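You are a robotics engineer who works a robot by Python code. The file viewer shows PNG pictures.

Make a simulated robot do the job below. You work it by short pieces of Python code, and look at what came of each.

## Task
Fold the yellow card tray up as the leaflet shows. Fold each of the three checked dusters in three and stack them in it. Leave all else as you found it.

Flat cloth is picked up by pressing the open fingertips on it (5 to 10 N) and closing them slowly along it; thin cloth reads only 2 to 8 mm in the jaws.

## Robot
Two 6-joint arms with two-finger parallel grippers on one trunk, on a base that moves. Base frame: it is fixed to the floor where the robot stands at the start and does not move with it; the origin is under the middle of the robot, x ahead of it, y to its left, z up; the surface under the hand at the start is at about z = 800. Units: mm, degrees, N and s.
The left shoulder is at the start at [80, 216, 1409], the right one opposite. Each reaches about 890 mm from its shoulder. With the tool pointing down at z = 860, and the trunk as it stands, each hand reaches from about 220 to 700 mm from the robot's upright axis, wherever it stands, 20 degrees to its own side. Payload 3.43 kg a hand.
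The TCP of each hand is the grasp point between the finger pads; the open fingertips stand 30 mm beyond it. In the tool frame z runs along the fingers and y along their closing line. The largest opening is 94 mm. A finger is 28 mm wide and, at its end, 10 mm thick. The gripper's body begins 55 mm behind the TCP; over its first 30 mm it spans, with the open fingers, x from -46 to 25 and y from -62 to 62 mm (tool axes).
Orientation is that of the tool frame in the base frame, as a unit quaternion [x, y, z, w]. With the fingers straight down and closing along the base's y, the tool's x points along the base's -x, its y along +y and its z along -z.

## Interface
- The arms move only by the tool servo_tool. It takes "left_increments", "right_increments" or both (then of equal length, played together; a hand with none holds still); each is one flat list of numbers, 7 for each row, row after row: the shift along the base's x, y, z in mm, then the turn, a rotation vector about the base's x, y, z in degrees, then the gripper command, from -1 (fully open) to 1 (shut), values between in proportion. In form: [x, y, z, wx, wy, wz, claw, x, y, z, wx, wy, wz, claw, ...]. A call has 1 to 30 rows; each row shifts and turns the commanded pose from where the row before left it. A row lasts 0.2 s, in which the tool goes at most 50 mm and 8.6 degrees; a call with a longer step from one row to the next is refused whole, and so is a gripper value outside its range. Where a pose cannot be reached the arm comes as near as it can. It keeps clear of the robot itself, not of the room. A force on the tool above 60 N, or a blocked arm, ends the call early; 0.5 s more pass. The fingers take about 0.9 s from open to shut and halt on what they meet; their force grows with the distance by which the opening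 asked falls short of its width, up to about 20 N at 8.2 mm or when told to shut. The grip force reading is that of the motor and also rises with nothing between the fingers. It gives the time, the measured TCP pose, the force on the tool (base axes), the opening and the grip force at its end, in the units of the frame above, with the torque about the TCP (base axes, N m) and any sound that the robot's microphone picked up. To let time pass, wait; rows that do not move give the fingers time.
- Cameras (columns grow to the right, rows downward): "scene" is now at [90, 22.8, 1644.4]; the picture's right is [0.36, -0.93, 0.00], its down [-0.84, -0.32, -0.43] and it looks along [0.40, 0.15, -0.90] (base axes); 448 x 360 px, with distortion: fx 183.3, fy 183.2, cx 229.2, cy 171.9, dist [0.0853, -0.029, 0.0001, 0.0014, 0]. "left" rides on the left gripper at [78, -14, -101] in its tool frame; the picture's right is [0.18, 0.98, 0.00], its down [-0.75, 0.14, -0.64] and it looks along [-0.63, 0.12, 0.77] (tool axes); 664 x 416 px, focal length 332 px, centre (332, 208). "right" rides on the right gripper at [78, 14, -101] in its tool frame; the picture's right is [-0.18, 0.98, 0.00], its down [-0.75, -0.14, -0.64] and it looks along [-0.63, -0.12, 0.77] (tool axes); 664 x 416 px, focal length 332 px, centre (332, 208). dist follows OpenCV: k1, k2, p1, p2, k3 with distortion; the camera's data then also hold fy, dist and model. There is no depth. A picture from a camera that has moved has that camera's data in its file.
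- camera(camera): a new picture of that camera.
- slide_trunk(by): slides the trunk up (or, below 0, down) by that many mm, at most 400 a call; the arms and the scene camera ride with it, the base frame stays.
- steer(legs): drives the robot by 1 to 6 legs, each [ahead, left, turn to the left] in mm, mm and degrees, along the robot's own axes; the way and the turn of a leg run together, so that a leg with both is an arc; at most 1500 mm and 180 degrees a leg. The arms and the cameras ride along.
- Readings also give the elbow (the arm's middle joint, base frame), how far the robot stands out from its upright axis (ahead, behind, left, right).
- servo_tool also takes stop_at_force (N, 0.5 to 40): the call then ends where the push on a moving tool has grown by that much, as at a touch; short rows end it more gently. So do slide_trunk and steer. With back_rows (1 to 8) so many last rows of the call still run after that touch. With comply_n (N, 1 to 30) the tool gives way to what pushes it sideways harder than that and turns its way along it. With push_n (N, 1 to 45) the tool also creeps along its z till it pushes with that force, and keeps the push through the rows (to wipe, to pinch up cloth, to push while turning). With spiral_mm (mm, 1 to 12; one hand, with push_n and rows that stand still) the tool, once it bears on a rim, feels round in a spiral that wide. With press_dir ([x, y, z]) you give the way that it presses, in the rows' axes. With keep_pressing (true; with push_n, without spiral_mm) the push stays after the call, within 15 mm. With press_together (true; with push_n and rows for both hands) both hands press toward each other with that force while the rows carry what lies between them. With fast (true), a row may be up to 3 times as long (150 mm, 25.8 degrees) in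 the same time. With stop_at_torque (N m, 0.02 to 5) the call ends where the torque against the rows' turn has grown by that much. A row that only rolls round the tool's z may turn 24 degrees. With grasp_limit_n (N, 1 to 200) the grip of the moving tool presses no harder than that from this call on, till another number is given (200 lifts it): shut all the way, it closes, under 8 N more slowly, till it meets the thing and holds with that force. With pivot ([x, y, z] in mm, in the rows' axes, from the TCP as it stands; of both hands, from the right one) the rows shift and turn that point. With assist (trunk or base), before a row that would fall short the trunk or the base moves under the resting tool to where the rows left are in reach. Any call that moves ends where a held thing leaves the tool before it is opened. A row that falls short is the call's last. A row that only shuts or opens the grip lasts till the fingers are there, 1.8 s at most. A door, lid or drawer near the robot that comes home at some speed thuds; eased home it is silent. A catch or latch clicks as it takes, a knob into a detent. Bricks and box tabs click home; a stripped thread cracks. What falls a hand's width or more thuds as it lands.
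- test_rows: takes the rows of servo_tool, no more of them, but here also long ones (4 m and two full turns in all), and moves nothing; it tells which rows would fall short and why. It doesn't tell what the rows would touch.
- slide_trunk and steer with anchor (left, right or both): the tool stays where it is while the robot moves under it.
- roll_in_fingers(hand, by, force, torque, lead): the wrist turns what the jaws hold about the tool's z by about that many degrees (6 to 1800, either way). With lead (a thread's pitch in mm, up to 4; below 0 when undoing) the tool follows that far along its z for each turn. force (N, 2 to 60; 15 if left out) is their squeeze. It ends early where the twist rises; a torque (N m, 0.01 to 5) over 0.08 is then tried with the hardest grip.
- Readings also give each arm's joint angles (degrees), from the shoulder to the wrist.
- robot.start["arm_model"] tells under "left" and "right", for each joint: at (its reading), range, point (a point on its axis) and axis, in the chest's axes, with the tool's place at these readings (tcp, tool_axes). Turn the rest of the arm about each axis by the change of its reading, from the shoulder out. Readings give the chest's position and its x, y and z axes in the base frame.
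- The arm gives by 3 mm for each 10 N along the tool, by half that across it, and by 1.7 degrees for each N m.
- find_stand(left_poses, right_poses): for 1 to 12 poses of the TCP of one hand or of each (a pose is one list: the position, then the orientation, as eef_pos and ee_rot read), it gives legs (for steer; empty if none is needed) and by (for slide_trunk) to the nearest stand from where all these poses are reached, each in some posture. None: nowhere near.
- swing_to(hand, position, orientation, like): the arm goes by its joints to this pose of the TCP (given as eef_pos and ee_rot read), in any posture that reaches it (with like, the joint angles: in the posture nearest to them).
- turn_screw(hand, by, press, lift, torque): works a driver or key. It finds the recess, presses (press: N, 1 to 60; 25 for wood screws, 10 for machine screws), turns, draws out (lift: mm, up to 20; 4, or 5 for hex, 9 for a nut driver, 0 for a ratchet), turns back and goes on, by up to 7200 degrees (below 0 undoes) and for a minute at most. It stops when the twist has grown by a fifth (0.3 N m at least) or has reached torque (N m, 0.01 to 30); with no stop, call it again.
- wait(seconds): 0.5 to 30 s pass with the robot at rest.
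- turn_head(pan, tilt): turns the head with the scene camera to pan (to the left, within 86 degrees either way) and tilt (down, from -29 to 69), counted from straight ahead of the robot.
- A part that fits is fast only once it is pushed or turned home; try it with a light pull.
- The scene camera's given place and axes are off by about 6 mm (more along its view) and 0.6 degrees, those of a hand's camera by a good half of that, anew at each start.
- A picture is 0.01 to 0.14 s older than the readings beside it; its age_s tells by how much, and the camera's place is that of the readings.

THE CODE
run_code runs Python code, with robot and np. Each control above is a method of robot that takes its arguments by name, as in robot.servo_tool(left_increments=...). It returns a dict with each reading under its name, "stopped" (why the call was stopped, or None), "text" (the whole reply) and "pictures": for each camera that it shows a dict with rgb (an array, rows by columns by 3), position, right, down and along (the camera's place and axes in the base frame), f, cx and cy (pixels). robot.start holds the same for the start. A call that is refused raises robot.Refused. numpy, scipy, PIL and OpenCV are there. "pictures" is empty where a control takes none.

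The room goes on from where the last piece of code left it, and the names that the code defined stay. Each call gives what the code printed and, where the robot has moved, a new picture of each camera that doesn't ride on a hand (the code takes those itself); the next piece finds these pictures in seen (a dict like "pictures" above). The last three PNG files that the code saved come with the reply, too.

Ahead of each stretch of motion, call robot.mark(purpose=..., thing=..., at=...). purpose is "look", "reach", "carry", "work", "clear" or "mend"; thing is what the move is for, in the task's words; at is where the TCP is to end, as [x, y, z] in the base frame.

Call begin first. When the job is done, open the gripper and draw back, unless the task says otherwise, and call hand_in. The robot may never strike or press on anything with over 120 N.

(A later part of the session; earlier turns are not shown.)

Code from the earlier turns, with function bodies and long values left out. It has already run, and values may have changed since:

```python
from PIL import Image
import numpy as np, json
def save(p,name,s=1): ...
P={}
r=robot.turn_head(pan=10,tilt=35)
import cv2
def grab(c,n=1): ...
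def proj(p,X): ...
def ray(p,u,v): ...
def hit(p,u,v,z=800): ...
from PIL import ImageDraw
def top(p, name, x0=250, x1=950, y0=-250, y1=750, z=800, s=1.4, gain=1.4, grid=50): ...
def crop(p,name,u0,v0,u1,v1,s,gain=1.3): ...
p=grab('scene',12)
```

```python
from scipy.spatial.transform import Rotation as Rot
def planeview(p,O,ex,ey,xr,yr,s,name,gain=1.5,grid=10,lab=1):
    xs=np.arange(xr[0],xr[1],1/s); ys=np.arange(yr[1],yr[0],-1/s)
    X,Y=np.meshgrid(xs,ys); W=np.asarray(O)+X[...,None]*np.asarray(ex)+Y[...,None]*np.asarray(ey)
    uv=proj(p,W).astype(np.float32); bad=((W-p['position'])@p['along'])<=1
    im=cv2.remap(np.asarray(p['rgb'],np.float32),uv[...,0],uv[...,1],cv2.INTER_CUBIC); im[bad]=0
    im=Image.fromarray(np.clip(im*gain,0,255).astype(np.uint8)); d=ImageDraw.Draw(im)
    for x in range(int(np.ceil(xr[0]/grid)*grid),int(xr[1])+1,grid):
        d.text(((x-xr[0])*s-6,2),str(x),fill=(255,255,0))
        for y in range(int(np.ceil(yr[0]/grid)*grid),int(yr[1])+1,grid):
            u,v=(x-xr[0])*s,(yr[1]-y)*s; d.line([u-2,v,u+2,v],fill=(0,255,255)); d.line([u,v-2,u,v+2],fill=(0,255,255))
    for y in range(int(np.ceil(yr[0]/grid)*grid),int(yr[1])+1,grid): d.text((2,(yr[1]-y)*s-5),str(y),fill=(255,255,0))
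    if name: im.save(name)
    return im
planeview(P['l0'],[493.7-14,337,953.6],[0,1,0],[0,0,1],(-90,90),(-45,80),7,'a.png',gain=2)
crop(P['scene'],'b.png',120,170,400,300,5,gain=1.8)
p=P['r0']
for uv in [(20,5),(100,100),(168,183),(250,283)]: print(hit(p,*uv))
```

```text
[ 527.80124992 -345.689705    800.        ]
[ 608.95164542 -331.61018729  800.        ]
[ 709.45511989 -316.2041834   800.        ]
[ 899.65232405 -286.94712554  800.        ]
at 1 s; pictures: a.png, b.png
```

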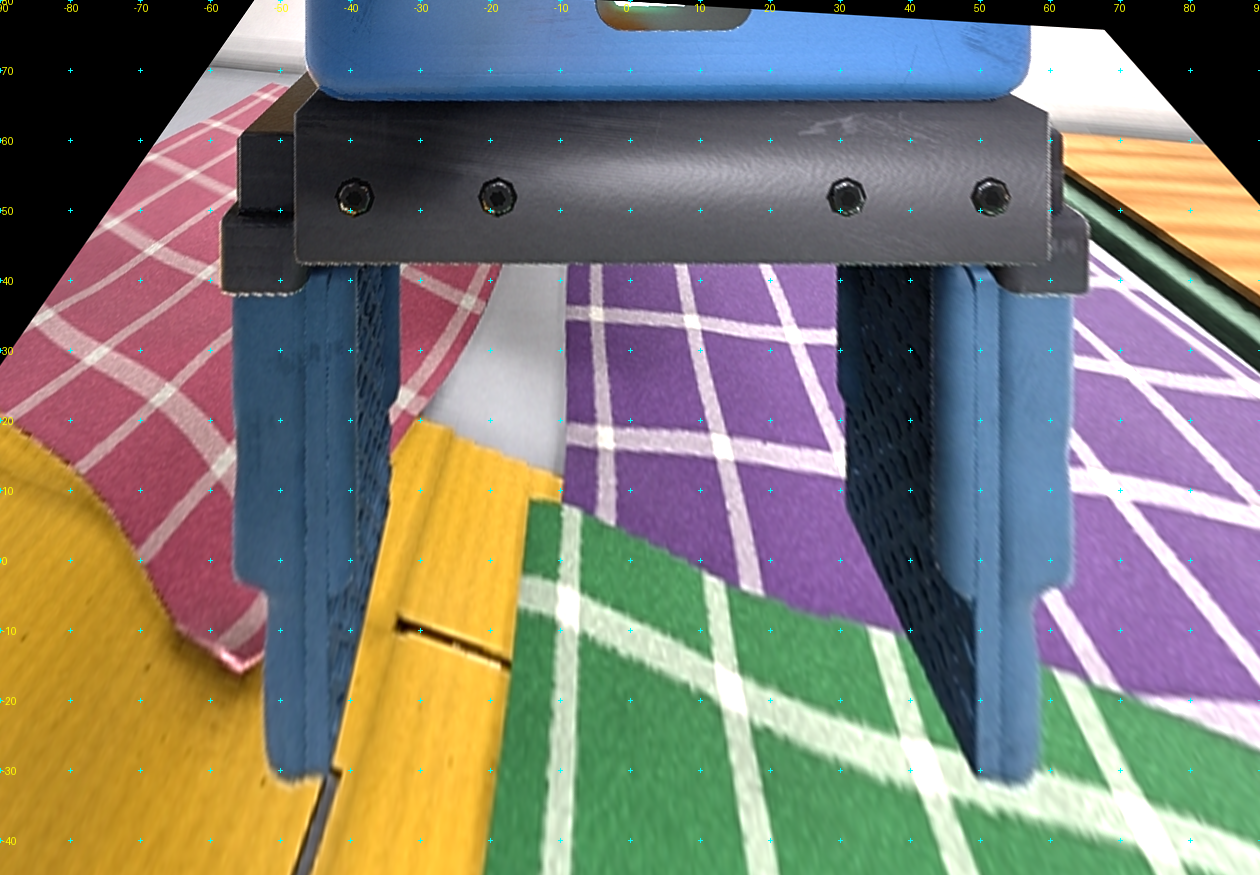

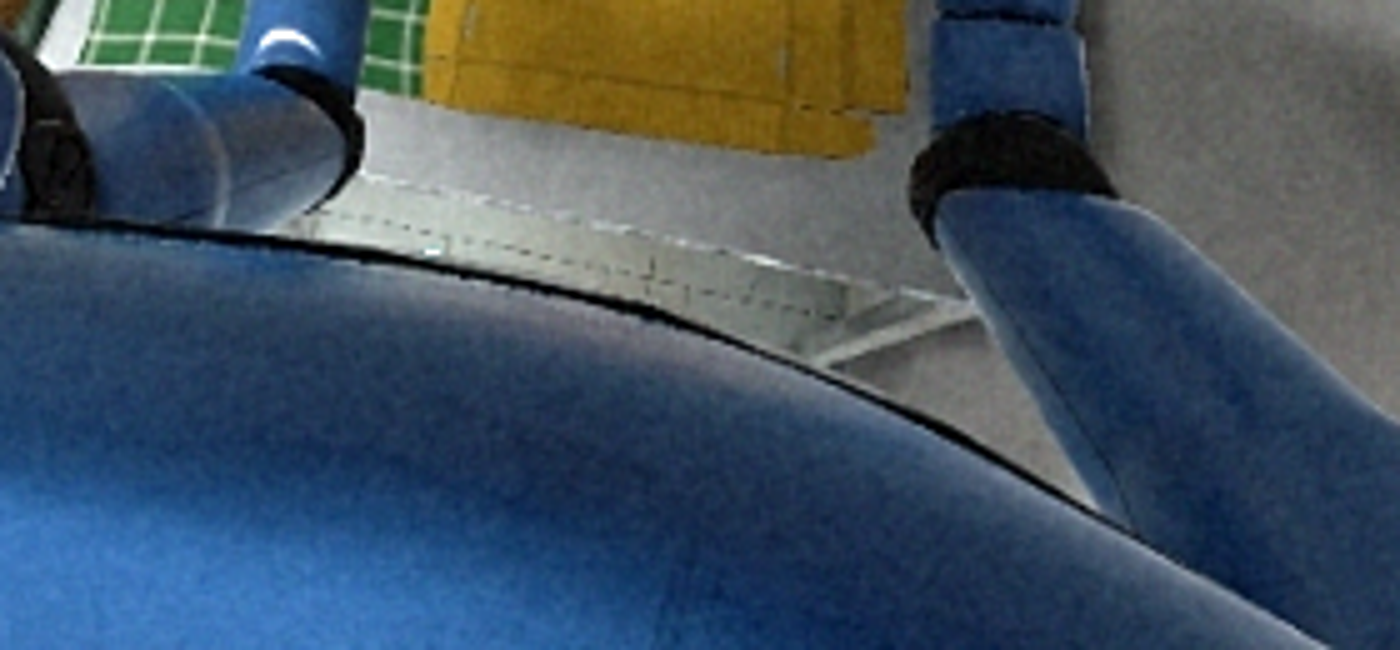

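```python
AM=robot.start['arm_model']
from scipy.optimize import least_squares
def fk(side,q,full=False):
    m=AM[side]; R=np.eye(3); t=np.zeros(3); pts=[]
    for i in range(7):
        ax=np.array(m['axis'][i]); pt=np.array(m['point'][i])
        pts.append(R@pt+t)
        if np.linalg.norm(ax)<.5: continue
        Ri=Rot.from_rotvec(ax/np.linalg.norm(ax)*np.radians(q[i]-m['at'][i])).as_matrix()
        t=t+R@(pt-Ri@pt); R=R@Ri
    p=R@np.array(m['tcp'])+t; T=R@np.array(m['tool_axes']).T
    return (p,T,pts) if full else (p,T)
def ik(side,p,T,chest,head,q0=None):
    Rc=Rot.from_euler('z',head,degrees=True).as_matrix()
    pl=Rc.T@(np.array(p)-chest); Tl=Rc.T@T
    idx=[0,1,3,4,5,6]; q0=np.array(AM[side]['at'] if q0 is None else q0,float)
    def f(x):
        q=q0.copy(); q[idx]=x; a,B=fk(side,q)
        return np.r_[a-pl,200*Rot.from_matrix(B@Tl.T).as_rotvec()]
    s=least_squares(f,q0[idx]); q=q0.copy(); q[idx]=s.x
    rg=np.array(AM[side]['range']); ok=np.all((q>=rg[:,0]-1e-6)&(q<=rg[:,1]+1e-6)) and np.abs(s.fun).max()<1
    pts=[Rc@x+chest for x in fk(side,q,True)[2]]
    return q,ok,pts
TA=9.0
def Rz(a): return Rot.from_euler('z',a,degrees=True).as_matrix()
def Rax(ax,a): ax=np.array(ax,float); return Rot.from_rotvec(ax/np.linalg.norm(ax)*np.radians(a)).as_matrix()
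RT=Rz(TA); DOWN=np.diag([-1.,1,-1])
def T2B(v,w,z): return RT@np.array([v,w,z],float)
def B2T(p): return RT.T@np.array(p,float)
for cz in (1409,1500):
  for v in (260,350,450,560,650):
    out=[]
    for tilt in (-30,-15,0,15,30,45):  # + = fingers point away from robot
        T=RT@Rax([0,1,0],-tilt)@DOWN
        tip=T2B(v,-120,802); p=tip-30*T[:,2]
        q,ok,pts=ik('right',p,T,np.array([0,0,cz]),9)
        out.append((tilt,bool(ok),int(q[5]),int(q[3])))
    print(cz,v,out)
```

```text
1409 260 [(-30, False, -118, 96), (-15, True, -106, 108), (0, True, -91, 116), (15, True, -75, 119), (30, True, -64, 117), (45, True, -71, 110)]
1409 350 [(-30, False, -116, 80), (-15, True, -108, 95), (0, True, -94, 105), (15, True, -78, 111), (30, True, -60, 112), (45, True, -47, 107)]
1409 450 [(-30, True, -109, 53), (-15, True, -104, 75), (0, True, -94, 90), (15, True, -79, 98), (30, True, -61, 102), (45, True, -42, 99)]
1409 560 [(-30, False, -86, 12), (-15, True, -89, 37), (0, True, -87, 64), (15, True, -75, 78), (30, True, -59, 85), (45, True, -40, 85)]
1409 650 [(-30, False, -78, 12), (-15, False, -71, 12), (0, False, -63, 12), (15, True, -67, 52), (30, True, -54, 64), (45, True, -36, 67)]
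1500 260 [(-30, True, -101, 74), (-15, True, -90, 88), (0, True, -76, 97), (15, True, -60, 99), (30, True, -52, 96), (45, True, -62, 88)]
1500 350 [(-30, True, -97, 55), (-15, True, -91, 75), (0, True, -78, 87), (15, True, -62, 92), (30, True, -45, 92), (45, True, -36, 85)]
1500 450 [(-30, False, -78, 12), (-15, True, -85, 51), (0, True, -76, 69), (15, True, -62, 79), (30, True, -45, 81), (45, True, -28, 77)]
1500 560 [(-30, False, -72, 12), (-15, False, -64, 12), (0, True, -63, 32), (15, True, -57, 54), (30, True, -41, 62), (45, True, -23, 60)]
1500 650 [(-30, False, -66, 12), (-15, False, -58, 12), (0, False, -49, 12), (15, False, -37, 12), (30, True, -29, 28), (45, True, -13, 31)]
at 1 s; pictures: none, as the robot has not moved
```

```python
from scipy.spatial.transform import Slerp
from scipy.ndimage import gaussian_filter1d
S=dict(r)
GR={'left':94.,'right':94.}
def pose(side): return np.array(S[side+'_eef_pos'],float),Rot.from_quat(S[side+'_ee_rot']).as_matrix()
def gcmd(w): return float(np.clip(1-2*w/94,-1,1))
def dense(p0,R0,g0,wps,smooth=0,lever=250):
    ps=[np.array(p0,float)];Rs=[R0];gs=[g0]
    for w in wps:
        ps.append(np.array(w[0],float) if w[0] is not None else ps[-1]); Rs.append(w[1] if len(w)>1 and w[1] is not None else Rs[-1]); gs.append(w[2] if len(w)>2 and w[2] is not None else gs[-1])
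    L=[0]
    for i in range(1,len(ps)):
        L.append(L[-1]+max(np.linalg.norm(ps[i]-ps[i-1]),lever*Rot.from_matrix(Rs[i]@Rs[i-1].T).magnitude(),abs(gs[i]-gs[i-1])*.5,1e-3))
    L=np.array(L); s=np.linspace(0,L[-1],801)
    Pp=np.stack([np.interp(s,L,[p[k] for p in ps]) for k in range(3)],1); G=np.interp(s,L,gs)
    Q=Slerp(L,Rot.from_matrix(np.array(Rs)))(np.clip(s,0,L[-1]))
    if smooth>0:
        n=800; ext=np.concatenate([2*Pp[0]-Pp[:0:-1],Pp,2*Pp[-1]-Pp[-2::-1]])
        Pp=gaussian_filter1d(ext,min(smooth/L[-1]*800,200),axis=0)[n:2*n+1]
    return Pp,Q,G,L[-1]
def prof(n,ease=True):
    v=np.ones(n)
    if ease and n>=4: v[0]=v[-1]=.45
    if ease and n>=8: v[0]=v[-1]=.3; v[1]=v[-2]=.7
    return np.r_[0,np.cumsum(v)]/v.sum()
def torows(ps,Rs,gs):
    out=[]
    for i in range(1,len(ps)):
        out.append(np.r_[ps[i]-ps[i-1],np.degrees(Rot.from_matrix(Rs[i]@Rs[i-1].T).as_rotvec()),gcmd(gs[i])])
    return np.array(out)
CMD={}
def start_pose(side): return CMD.get(side) or pose(side)
def plan(left=None,right=None,step=35,smooth=15,n=None,ease=True,hold=0):
    D={s:dense(*start_pose(s),GR[s],w,smooth) for s,w in (('left',left),('right',right)) if w}
    if n is None:
        Lm=max(d[3] for d in D.values()); n=max(1,int(np.ceil(Lm/step)))
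        if ease and n>=2: n+=2
    out={}
    for s,(Pp,Q,G,L) in D.items():
        i=np.round(prof(n,ease)*800).astype(int); i=np.r_[i,[800]*hold].astype(int)
        out[s]=torows(Pp[i],Q[i].as_matrix(),G[i])
    return out
def show(r=None,sides=('left','right')):
    r=r or S
    for s in sides:
        p=np.array(r[s+'_eef_pos']);R=Rot.from_quat(r[s+'_ee_rot']).as_matrix()
        print(s,'T',np.round(B2T(p),1),'tip',np.round(B2T(p+30*R[:,2]),1),'F',np.round(B2T(r[s+'_wrist_force']),1),'w',r[s+'_grip_width'],'gf',r[s+'_gripper_force'],'q',r[s+'_joint angles'])
    ex=[l for l in r['text'].split('\n') if not l.startswith(('left_','right_','trunk travel','robot x','stands out','chest','head pan'))]
    print(' | '.join(ex),'| stopped:',r['stopped'])
def run(rows,quiet=False,**kw):
    global S
    N=len(next(iter(rows.values())))
    for k in range(0,N,30):
        a={s+'_increments':[float(x) for x in v[k:k+30].ravel()] for s,v in rows.items()}
        S=robot.servo_tool(**a,**kw)
        for s,v in rows.items(): GR[s]=(1-v[min(k+30,N)-1,6])*47
        if S['stopped']: break
    if not quiet: show(S,list(rows))
    return S
def test(rows):
    N=len(next(iter(rows.values())))
    t=robot.test_rows(**{s+'_increments':[float(x) for x in v[:30].ravel()] for s,v in rows.items()})
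    print(N,'rows:',t['text'][:700]); return t
def go(left=None,right=None,step=35,smooth=15,n=None,ease=True,hold=0,quiet=False,**kw):
    return run(plan(left,right,step,smooth,n,ease,hold),quiet,**kw)
BA=11.7; BC=np.array([508.,102.,0]); RB=Rz(BA)
def K(b,a,z): return BC+RB@np.array([b,a,z],float)
tgt=K(0,85,880)
rw=plan(left=[(tgt+[0,30,25],RB@DOWN),(tgt,RB@DOWN)])
test(rw)
robot.mark(purpose="reach",thing="yellow card tray",at=list(K(0,85,833)))
run(rw)
P['l1']=grab('left',4); save(P['l1'],'a.png',2)
```

```text
7 rows: every row is in reach
left T [514.  106.2 880.4] tip [514.  106.3 850.4] F [-1.6 -0.7 -0.3] w 94.0 gf 0.1 q [-4.3, 9.1, 0.0, 92.6, 0.0, -101.9, 15.7]
clock: 3.3 | left joints allow a turn about the tool's z of: [180.0, -150.0] | stopped: None
at 3 s; pictures: scene, a.png
```

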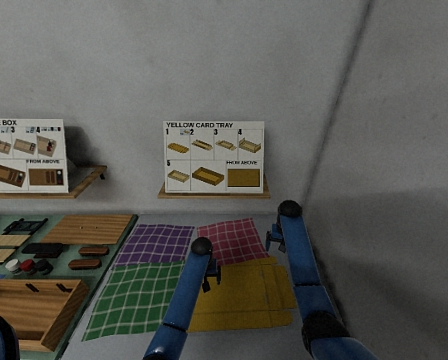

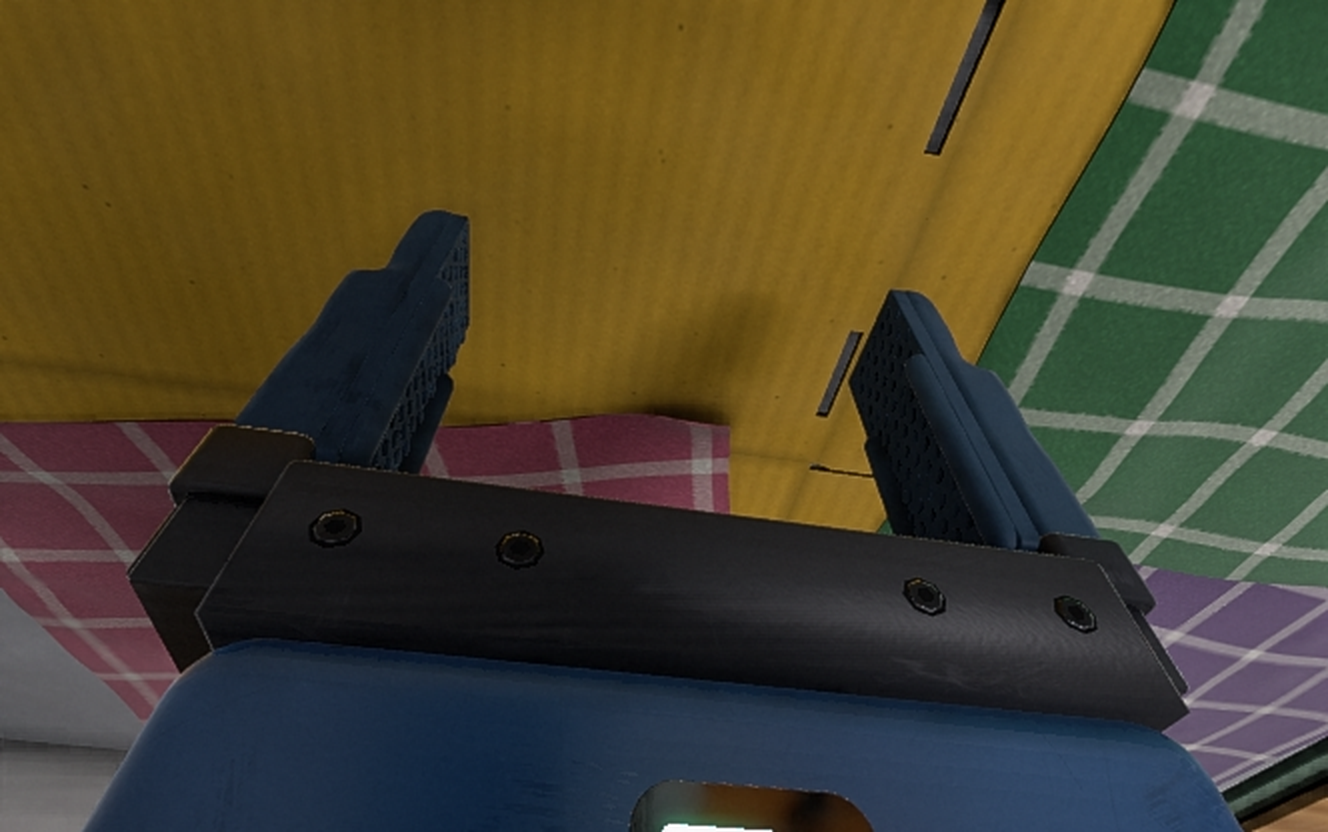

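```python
P['s3']=grab('scene',8)
top(P['s3'],'a.png')
robot.mark(purpose="reach",thing="yellow card tray",at=list(K(0,85,830)))
go(left=[(K(0,85,844),RB@DOWN)],n=2,ease=False,quiet=True)
go(left=[(K(0,85,822),RB@DOWN)],n=8,ease=False,stop_at_force=8)
P['l2']=grab('left',4); save(P['l2'],'b.png',2)
print(S['text'])
```

```text
left T [514.4 105.5 833.2] tip [514.3 105.5 803.2] F [0.3 0.8 1.5] w 94.0 gf 0.0 q [-4.3, 9.1, 0.0, 84.2, 0.0, -93.5, 16.2]
clock: 6.0 | left joints allow a turn about the tool's z of: [180.0, -150.0] | stopped in row 7 (left hand): the force on the tool changed by as much as was asked; the commanded pose now lies on the row's line, as far along as the tool got | stopped: stopped in row 7 (left hand): the force on the tool changed by as much as was asked; the commanded pose now lies on the row's line, as far along as the tool got
clock: 6.0
left_eef_pos: [491.6, 184.7, 833.2]
left_ee_rot: [-0.105, 0.995, 0.0, -0.002]
left_wrist_force: [0.2, 0.8, 1.5]
left_torque: [-0.11, -0.15, 0.12]
left_grip_width: 94.0
left_gripper_force: 0.0
left_joint angles: [-4.3, 9.1, 0.0, 84.2, 0.0, -93.5, 16.2]
left_elbow: [174.0, 209.0, 1057.0]
right_eef_pos: [605.5, -108.6, 1003.5]
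right_ee_rot: [0.0, 1.0, 0.0, -0.001]
right_wrist_force: [-0.6, -0.1, 0.4]
right_torque: [0.14, -0.13, -0.06]
right_grip_width: 94.0
right_gripper_force: 0.0
right_joint angles: [-11.5, 32.8, 0.0, 79.1, 0.0, -112.0, 11.5]
right_elbow: [303.0, -170.0, 1125.0]
left joints allow a turn about the tool's z of: [180.0, -150.0]
trunk travel left (down, up): [-741.0, 99.0]
robot x, y, heading: [-2.6, -0.3, -0.1]
stands out: [650.0, 330.0, 300.0, 300.0]
chest position: [0.6, 0.0, 1409.1]
chest axes: [[1.0, -0.0001, -0.0003], [0.0001, 1.0, 0.0], [0.0003, 0.0, 1.0]]
head pan, tilt: [10.0, 34.9]
stopped in row 7 (left hand): the force on the tool changed by as much as was asked; the commanded pose now lies on the row's line, as far along as the tool got
at 6 s; pictures: scene, a.png, b.png
```

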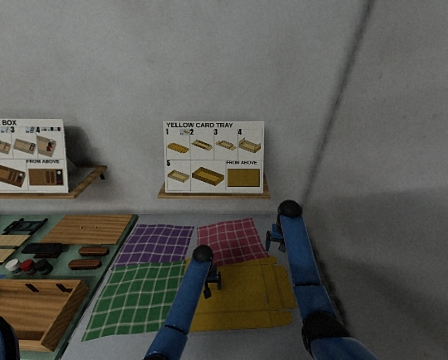

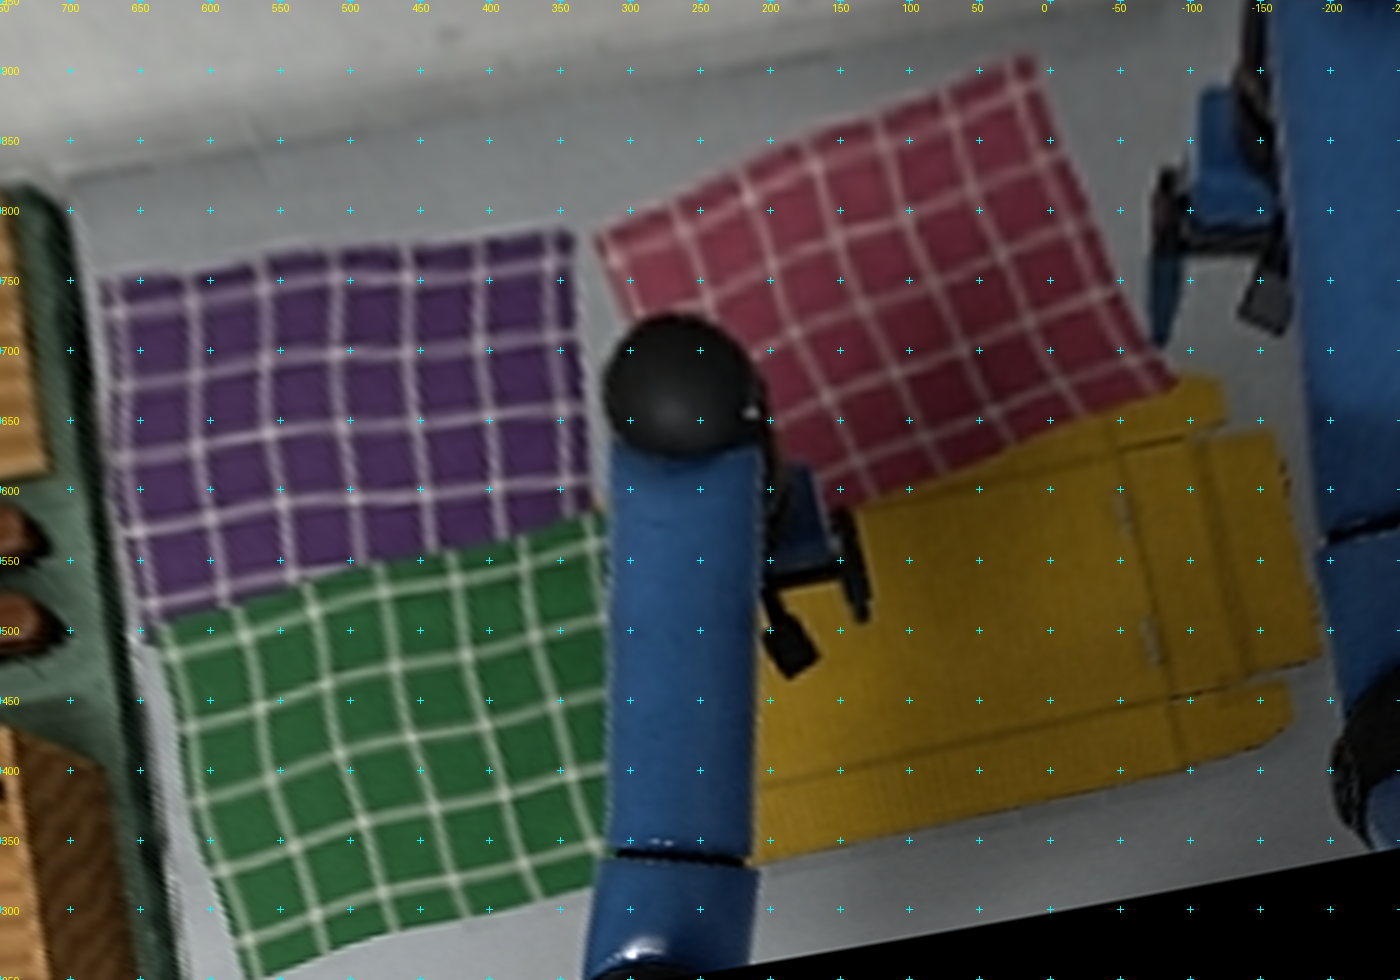

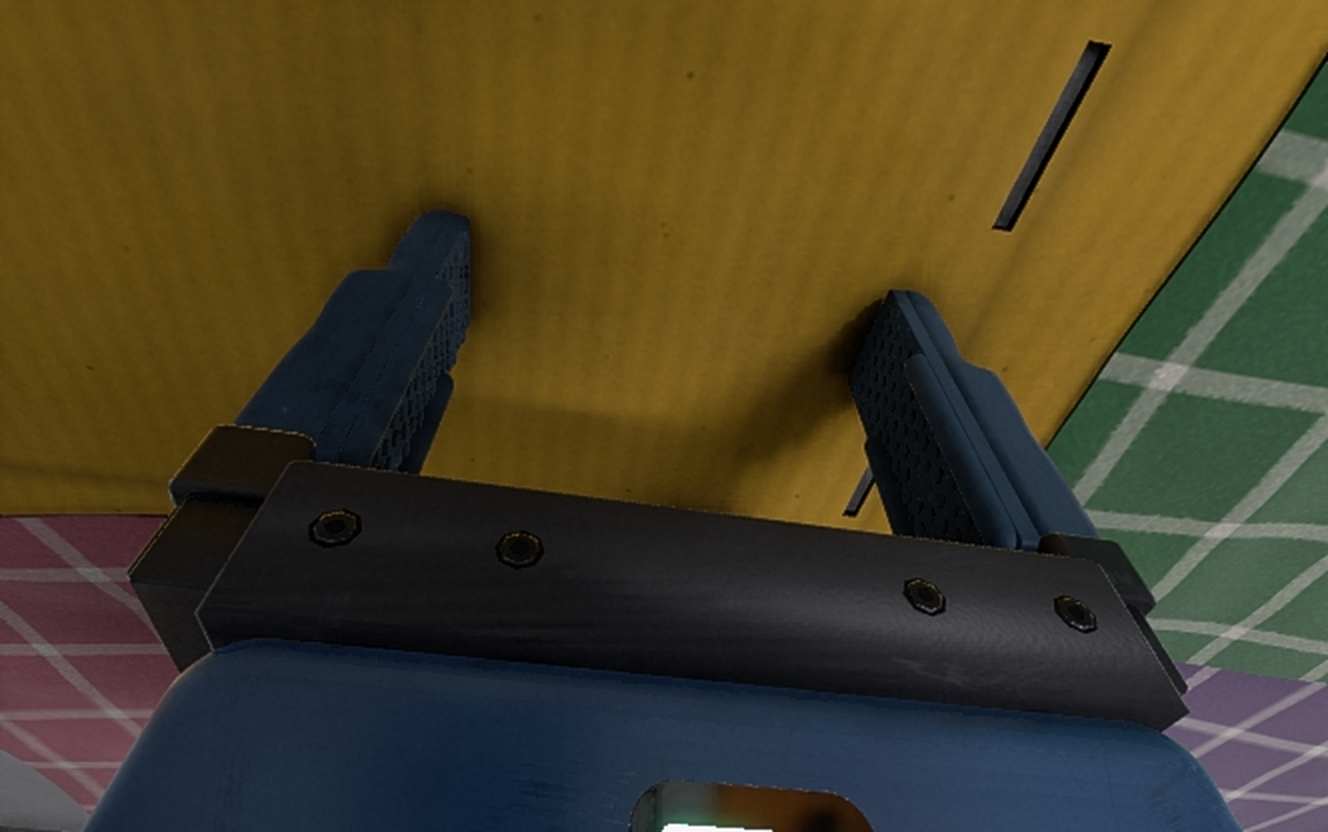

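```python
NOM={'left':None,'right':None}
def camframe(p): return np.stack([p['right'],p['down'],p['along']],1)
# nominal camera in tool frame from the start pictures
for s,k in (('left','left'),('right','right')):
    tp=np.array(robot.start[s+'_eef_pos']);tR=Rot.from_quat(robot.start[s+'_ee_rot']).as_matrix()
    NOM[s]=(tR.T@(P[k]['position']-tp),tR.T@camframe(P[k]))
print(NOM)
def corr(p,x):
    C=camframe(p); q=dict(p); C2=C@Rot.from_rotvec(np.radians(x[:3])).as_matrix()
    q['right'],q['down'],q['along']=C2.T; q['position']=p['position']+C@x[3:6]; return q
def toolcam(s):
    t,C=NOM[s]; return dict(position=t,right=C[:,0],down=C[:,1],along=C[:,2],f=331.8,cx=332,cy=208)
def px(U,V,s=2): return np.array([U/s-.5,V/s-.5])
obs=[{'l0':(451.5,126),'l1':(856.5,332)},{'l0':(472,218.5),'l1':(821.5,415),'l2':(848.5,516)},{'l1':(932,153),'l2':(1002,230)},
 {'l1':(681,27),'l2':(690,75)},{'l1':(508,107),'l2':(470,171)},{'l1':(663,160),'l2':(665,234)},{'l1':(889,127),'l2':(951,198)},{'l0':(496,275),'l1':(811,467)}]
def res(x):
    out=list(x[:3]/.35)+list(x[3:6]/3.0)
    for o in obs:
        H=[hit(corr(P[k],x),*px(*uv),803) for k,uv in o.items()]; m=np.mean(H,0)
        for h in H: out+=list((h-m)[:2]/.5)
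    c=corr(toolcam('left'),x)
    out+=list((proj(c,[x[6],-47,30])-px(468,216))/1.); out+=list((proj(c,[x[6],47,30])-px(892,291))/1.); out.append((x[6]-11)/3)
    return np.array(out)
x0=np.r_[np.zeros(6),11]
print(np.round(res(x0),1))
sol=least_squares(res,x0); print(np.round(sol.x,2),np.round(sol.fun,1))
CAL={'left':sol.x[:6].copy(),'right':np.zeros(6)}
for o in obs: print([np.round(B2T(hit(corr(P[k],CAL['left']),*px(*uv),803)),1) for k,uv in o.items()])
crop(P['l2'],'a.png',160,80,500,260,4,gain=2)
crop(P['r0'],'b.png',160,80,540,260,3.6,gain=2.5)
```

```text
{'left': (array([  76.9,  -13.8, -100.7]), array([[ 1.846e-01, -7.530e-01, -6.316e-01],
       [ 9.828e-01,  1.409e-01,  1.193e-01],
       [-8.000e-04, -6.428e-01,  7.660e-01]])), 'right': (array([  76.9,   14. , -101.2]), array([[-1.834e-01, -7.533e-01, -6.316e-01],
       [ 9.830e-01, -1.411e-01, -1.172e-01],
       [-9.000e-04, -6.424e-01,  7.664e-01]]))}
[ 0.   0.   0.   0.   0.   0.   1.7  5.6 -1.7 -5.6  2.8  8.2 -1.  -3.
 -1.9 -5.2 -0.2  0.8  0.2 -0.8 -0.1  0.3  0.1 -0.3  0.2 -0.2 -0.2  0.2
  0.3  0.4 -0.3 -0.4  0.   0.7 -0.  -0.7  1.7  6.1 -1.7 -6.1 -9.6  6.4
 -7.8  5.5  0. ]
[-0.34 -0.48  0.01 -2.91  4.56 -1.54  8.44] [-1.  -1.4  0.  -1.   1.5 -0.5  0.4  0.6 -0.4 -0.6  0.4  0.4 -0.4 -0.3
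  0.1 -0.1 -0.1 -0.2  0.1  0.2  0.1 -0.1 -0.1  0.1  0.  -0.3 -0.   0.3
  0.2  0.  -0.2 -0.   0.2 -0.1 -0.2  0.1  0.   0.7 -0.  -0.7  1.4  0.4
 -1.4 -1.3 -0.9]
[array([543.2, 172.9, 803. ]), array([542.7, 172.3, 803. ])]
[array([578.8, 174.5, 803. ]), array([578.4, 174.3, 803. ]), array([578.6, 174.3, 803. ])]
[array([485.1, 169.1, 803. ]), array([485.2, 169.3, 803. ])]
[array([471.3,  96.3, 803. ]), array([471.2,  96.3, 803. ])]
[array([498.8,  57. , 803. ]), array([498.8,  57.3, 803. ])]
[array([503.,  99., 803.]), array([502.8,  99. , 803. ])]
[array([481.4, 155. , 803. ]), array([481.3, 155.1, 803. ])]
[array([604. , 180.6, 803. ]), array([603.8, 180. , 803. ])]
at 6 s; pictures: a.png, b.png
```

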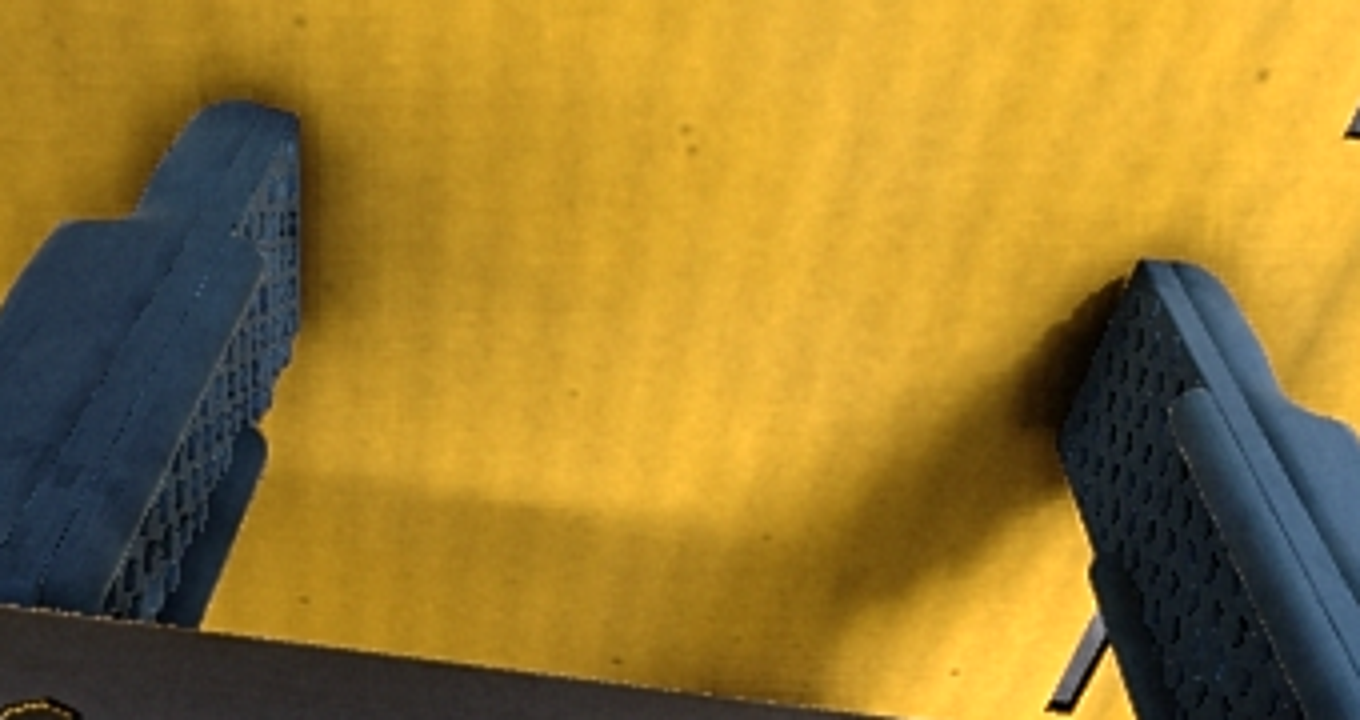

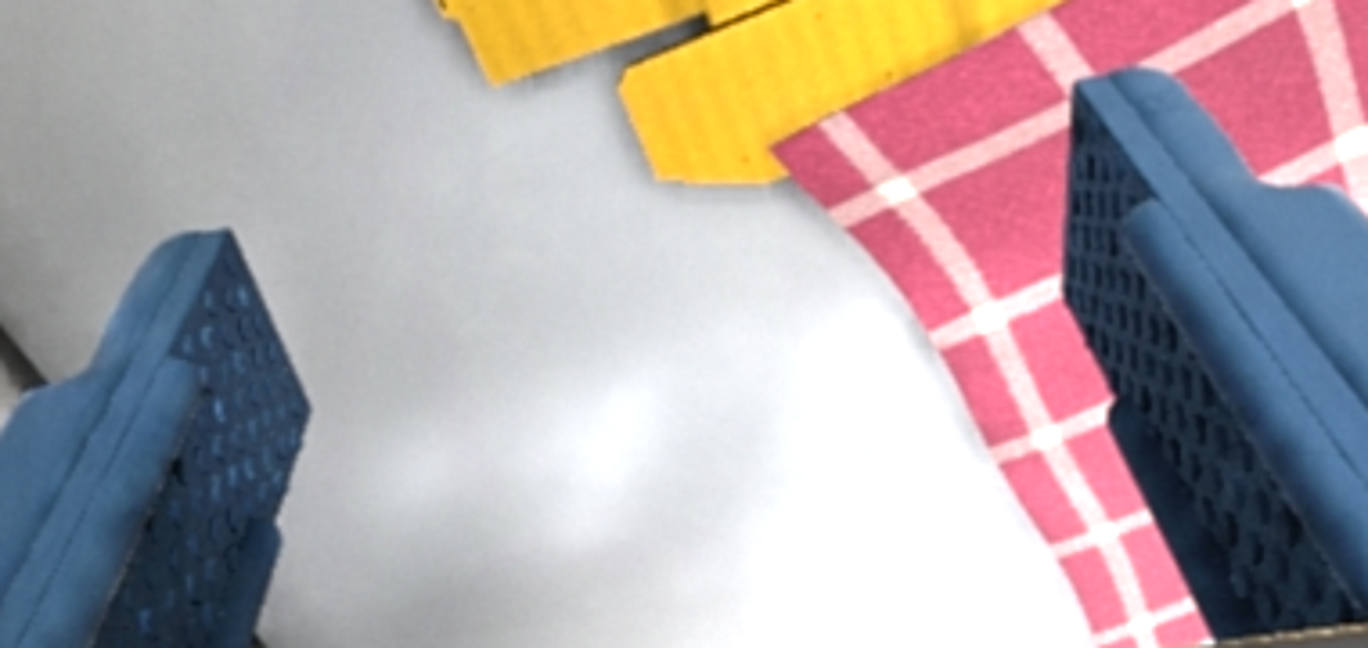

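```python
FT={'left':[(234.5,108.75),(234.5,163.75),(445.25,145.25),(424.25,190)],'right':[(224.2,143.9),(246.1,193.9),(458.3,102.8),(455.3,162.8)]}
def fres(s,x,hw,hy=47):
    c=corr(toolcam(s),x); X=[[hw,-hy,30],[-hw,-hy,30],[hw,hy,30],[-hw,hy,30]]
    return (proj(c,X)-(np.array(FT[s])-.5)).ravel()
def res(x):
    out=list(x[:3]/.35)+list(x[3:6]/3.0)+list(x[6:9]/.35)+list(x[9:12]/3.0)
    for o in obs:
        H=[hit(corr(P[k],x[:6]),*px(*uv),803) for k,uv in o.items()]; m=np.mean(H,0)
        for h in H: out+=list((h-m)[:2]/.5)
    out+=list(fres('left',x[:6],x[12],x[13]))+list(fres('right',x[6:12],x[12],x[13]))+[(x[13]-47)/.5]
    return np.array(out)
sol=least_squares(res,np.r_[np.zeros(12),12,47]); print(np.round(sol.x,2),np.round(sol.fun,1))
CAL={'left':sol.x[:6].copy(),'right':sol.x[6:12].copy()}
for o in obs: print([np.round(B2T(hit(corr(P[k],CAL['left']),*px(*uv),803)),1) for k,uv in o.items()])
print([np.round(B2T(hit(corr(P['r0'],CAL['right']),*px(*uv),803)),1) for uv in [(838,125),(835,57),(714,175),(596,207),(668,198),(685,260)]])
```

```text
[-4.300e-01 -3.600e-01 -1.000e-02 -2.250e+00  5.400e-01 -6.750e+00
 -2.000e-02 -1.400e-01 -6.000e-02 -3.410e+00 -6.700e-01  8.080e+00
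  1.368e+01  4.793e+01] [-1.2 -1.  -0.  -0.7  0.2 -2.3 -0.1 -0.4 -0.2 -1.1 -0.2  2.7  0.3  0.7
 -0.3 -0.7 -0.2  0.2 -0.5 -0.4  0.7  0.3 -0.1 -0.3  0.1  0.3  0.   0.
 -0.  -0.  -0.1 -0.1  0.1  0.1  0.1  0.1 -0.1 -0.1  0.1 -0.2 -0.1  0.2
 -0.3  0.6  0.3 -0.6 -0.1  0.1  0.4 -1.6 -0.2 -0.3 -0.3  1.2 -0.  -0.3
  0.6  0.3 -0.1  0.2 -0.6 -0.3  1.9]
[array([537.7, 173.4, 803. ]), array([537.4, 172.8, 803. ])]
[array([573.6, 175.1, 803. ]), array([573.4, 174.8, 803. ]), array([574.1, 175.1, 803. ])]
[array([479.1, 169.5, 803. ]), array([479.3, 169.7, 803. ])]
[array([465.3,  95.9, 803. ]), array([465.3,  95.9, 803. ])]
[array([493.1,  56.4, 803. ]), array([493.2,  56.5, 803. ])]
[array([497.3,  98.7, 803. ]), array([497.3,  98.7, 803. ])]
[array([475.5, 155.2, 803. ]), array([475.4, 155.4, 803. ])]
[array([598.9, 181.3, 803. ]), array([599.1, 180.7, 803. ])]
[array([ 615.7, -140.9,  803. ]), array([ 589.5, -137.5,  803. ]), array([ 618.4, -196.7,  803. ]), array([ 614.3, -252. ,  803. ]), array([ 621.4, -219.4,  803. ]), array([ 653.2, -221.9,  803. ])]
at 6 s; pictures: none, as the robot has not moved
```

```python
SC={'left':[(336,527),(519,549),(924,596),(1076,613)],'right':[(228,682),(412,664),(924,611),(1165,586)]}
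def res(x):
    out=list(x[:3]/.35)+list(x[3:6]/[3,3,9])+list(x[6:9]/.35)+list(x[9:12]/[3,3,9])
    for o in obs:
        H=[hit(corr(P[k],x[:6]),*px(*uv),803) for k,uv in o.items()]; m=np.mean(H,0)
        for h in H: out+=list((h-m)[:2]/.4)
    out+=list(fres('left',x[:6],x[12],x[13]))+list(fres('right',x[6:12],x[12],x[13]))+[(x[13]-47)/.3,(x[12]-14)/.5]
    X=[[x[14],-x[16],x[15]],[x[14],-x[17],x[15]],[x[14],x[17],x[15]],[x[14],x[16],x[15]]]
    for s,xx in (('left',x[:6]),('right',x[6:12])):
        out+=list((proj(corr(toolcam(s),xx),X)-(np.array(SC[s])/2-.5)).ravel()/1.)
    return np.array(out)
sol=least_squares(res,np.r_[np.zeros(12),14,47,25,-62,38,20]); np.set_printoptions(suppress=True,linewidth=160); print(np.round(sol.x,2),np.round(sol.fun,1))
CAL={'left':sol.x[:6].copy(),'right':sol.x[6:12].copy()}
for o in obs: print([np.round(B2T(hit(corr(P[k],CAL['left']),*px(*uv),803)),1) for k,uv in o.items()])
print([np.round(B2T(hit(corr(P['r0'],CAL['right']),*px(*uv),803)),1) for uv in [(838,125),(835,57),(714,175),(596,207),(668,198),(685,260)]])
```

```text
[ -0.42  -0.42  -0.01  -2.15   0.65  -6.4   -0.34  -0.15   0.01  -3.42  -1.53   8.02  13.72  47.75  25.18 -64.08  39.22  21.54] [-1.2 -1.2 -0.  -0.7  0.2 -0.7 -1.  -0.4  0.  -1.1 -0.5  0.9  0.3  1.  -0.3 -1.  -0.2  0.4 -0.6 -0.6  0.8  0.2 -0.1 -0.4  0.1  0.4  0.   0.  -0.  -0.  -0.1
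 -0.2  0.1  0.2  0.1  0.1 -0.1 -0.1  0.2 -0.3 -0.2  0.3 -0.4  0.8  0.4 -0.8  0.3 -0.3  0.7 -1.7 -0.1 -0.7 -0.2  1.   0.3 -0.2  1.1  0.4 -0.5  0.3 -0.9 -0.2
  2.5 -0.6 -0.   0.1  0.3 -0.1  0.1 -0.  -0.7  0.2 -0.3  0.1 -0.1 -0.3  0.2 -0.1  0.2  0.1]
[array([537.9, 173.3, 803. ]), array([537.5, 172.6, 803. ])]
[array([573.7, 175. , 803. ]), array([573.5, 174.6, 803. ]), array([574.1, 174.9, 803. ])]
[array([479.4, 169.3, 803. ]), array([479.6, 169.6, 803. ])]
[array([465.6,  95.9, 803. ]), array([465.5,  95.9, 803. ])]
[array([493.3,  56.4, 803. ]), array([493.4,  56.5, 803. ])]
[array([497.5,  98.7, 803. ]), array([497.5,  98.6, 803. ])]
[array([475.8, 155. , 803. ]), array([475.7, 155.3, 803. ])]
[array([599. , 181.1, 803. ]), array([599.2, 180.4, 803. ])]
[array([ 616.7, -141.2,  803. ]), array([ 590.5, -137.7,  803. ]), array([ 619.4, -196.9,  803. ]), array([ 615.3, -252.3,  803. ]), array([ 622.4, -219.7,  803. ]), array([ 654.2, -222.2,  803. ])]
at 6 s; pictures: none, as the robot has not moved
```

```python
def hc(side,n=3): return corr(grab(side,n),CAL[side])
def topT(p,name,v0=250,v1=950,w0=-450,w1=600,z=800,s=1.3,gain=1.5,grid=50):
    # up = +v, left = +w ; x label = -w
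    return planeview(p,[0,0,z],-RT[:,1],RT[:,0],(-w1,-w0),(v0,v1),s,name,gain,grid)
p0,R0=pose('left')
end=T2B(410.2,34.1,p0[2])
robot.mark(purpose="carry",thing="yellow card tray",at=list(end))
rw=plan(left=[(p0+[0,0,-2],None)],n=1)
rw2=plan(left=[(end,Rz(-3.2)@R0)],step=14)
rw={'left':np.vstack([rw['left'],rw2['left']])}
run(rw,push_n=10,keep_pressing=True)
P['l3']=hc('left'); save(P['l3'],'a.png',2)
P['s4']=grab('scene',6); topT(P['s4'],'b.png')
```

```text
left T [410.2  34.8 833.1] tip [410.2  34.8 803.1] F [ 1.8  1.4 10.4] w 93.8 gf 0.1 q [-20.1, -2.5, 0.0, 97.8, 0.0, -95.3, 28.9]
clock: 9.1 | left joints allow a turn about the tool's z of: [200.0, -140.0] | stopped: None
at 9 s; pictures: scene, a.png, b.png
```

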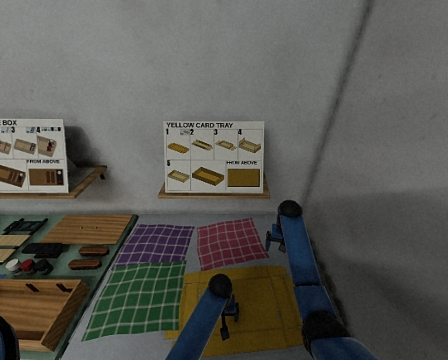

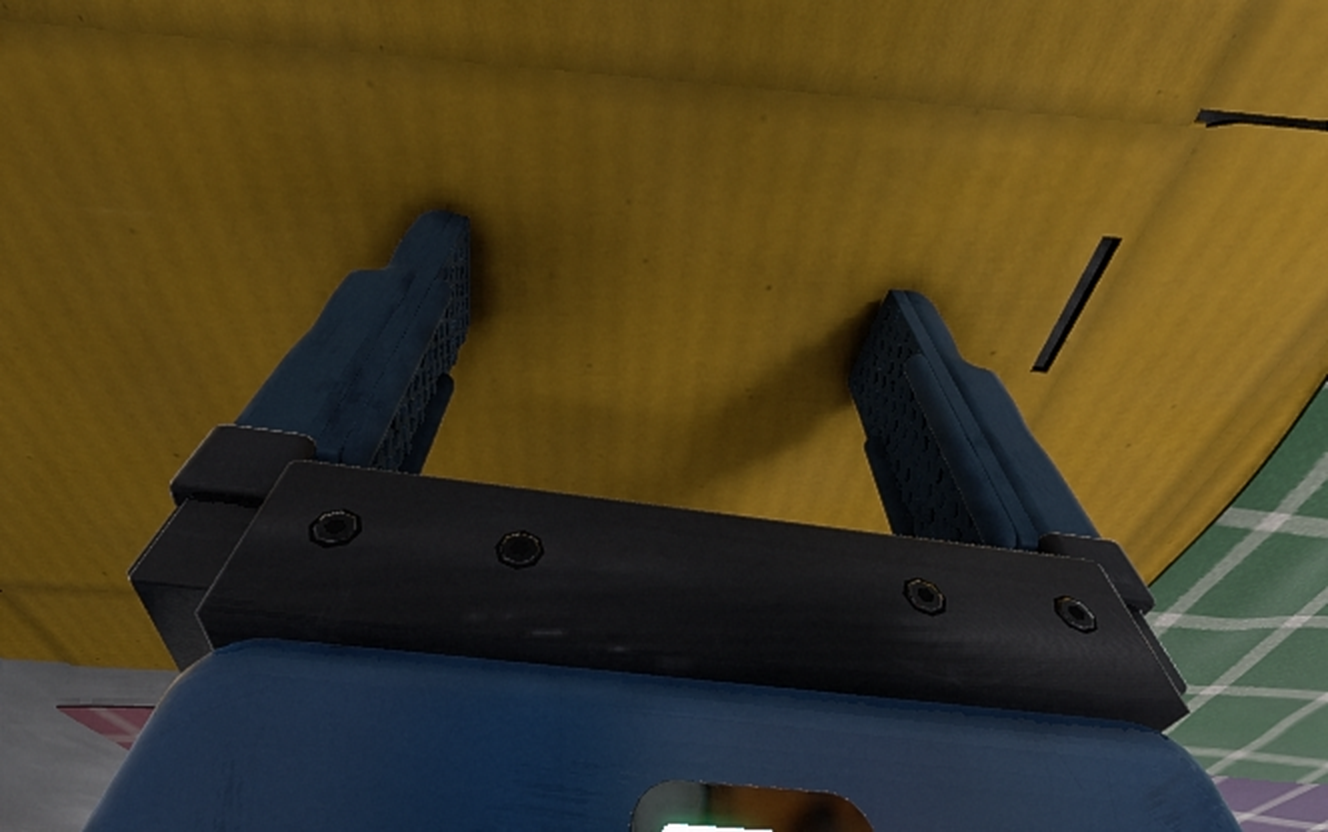

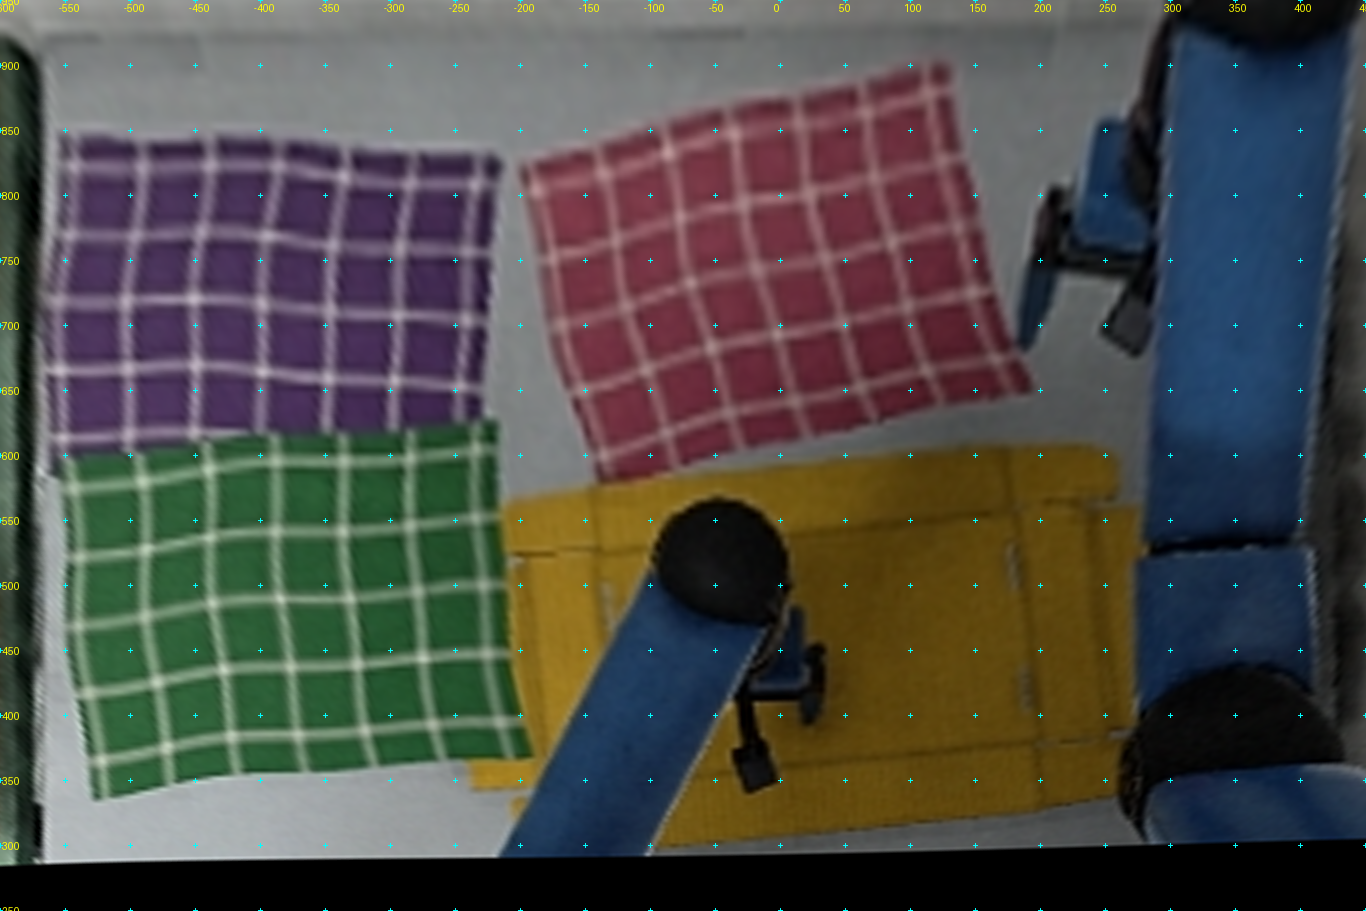

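```python
topT(P['l3'],'a.png',300,680,-280,280,z=803,s=2.4,gain=2,grid=20)
for uv in [(1111,238),(1040,371),(1200,117),(1328,125),(540,68),(0,22),(0,590),(130,588),(30,595),(0,659),(170,669),(57,707)]: print(uv,np.round(B2T(hit(P['l3'],*px(*uv),803)),1))
P['r1']=hc('right'); save(P['r1'],'b.png',2)
```

```text
(1111, 238) [376.4 124.9 803. ]
(1040, 371) [412.3 129.  803. ]
(1200, 117) [350.6 126.7 803. ]
(1328, 125) [347.6 152.1 803. ]
(540, 68) [364.7   0.2 803. ]
(0, 22) [374.4 -95.8 803. ]
(0, 590) [ 565.  -176.7  803. ]
(130, 588) [ 555.3 -131.3  803. ]
(30, 595) [ 566.3 -167.6  803. ]
(0, 659) [ 616.  -198.4  803. ]
(170, 669) [ 611.7 -134.1  803. ]
(57, 707) [ 655.4 -192.5  803. ]
at 9 s; pictures: a.png, b.png
```

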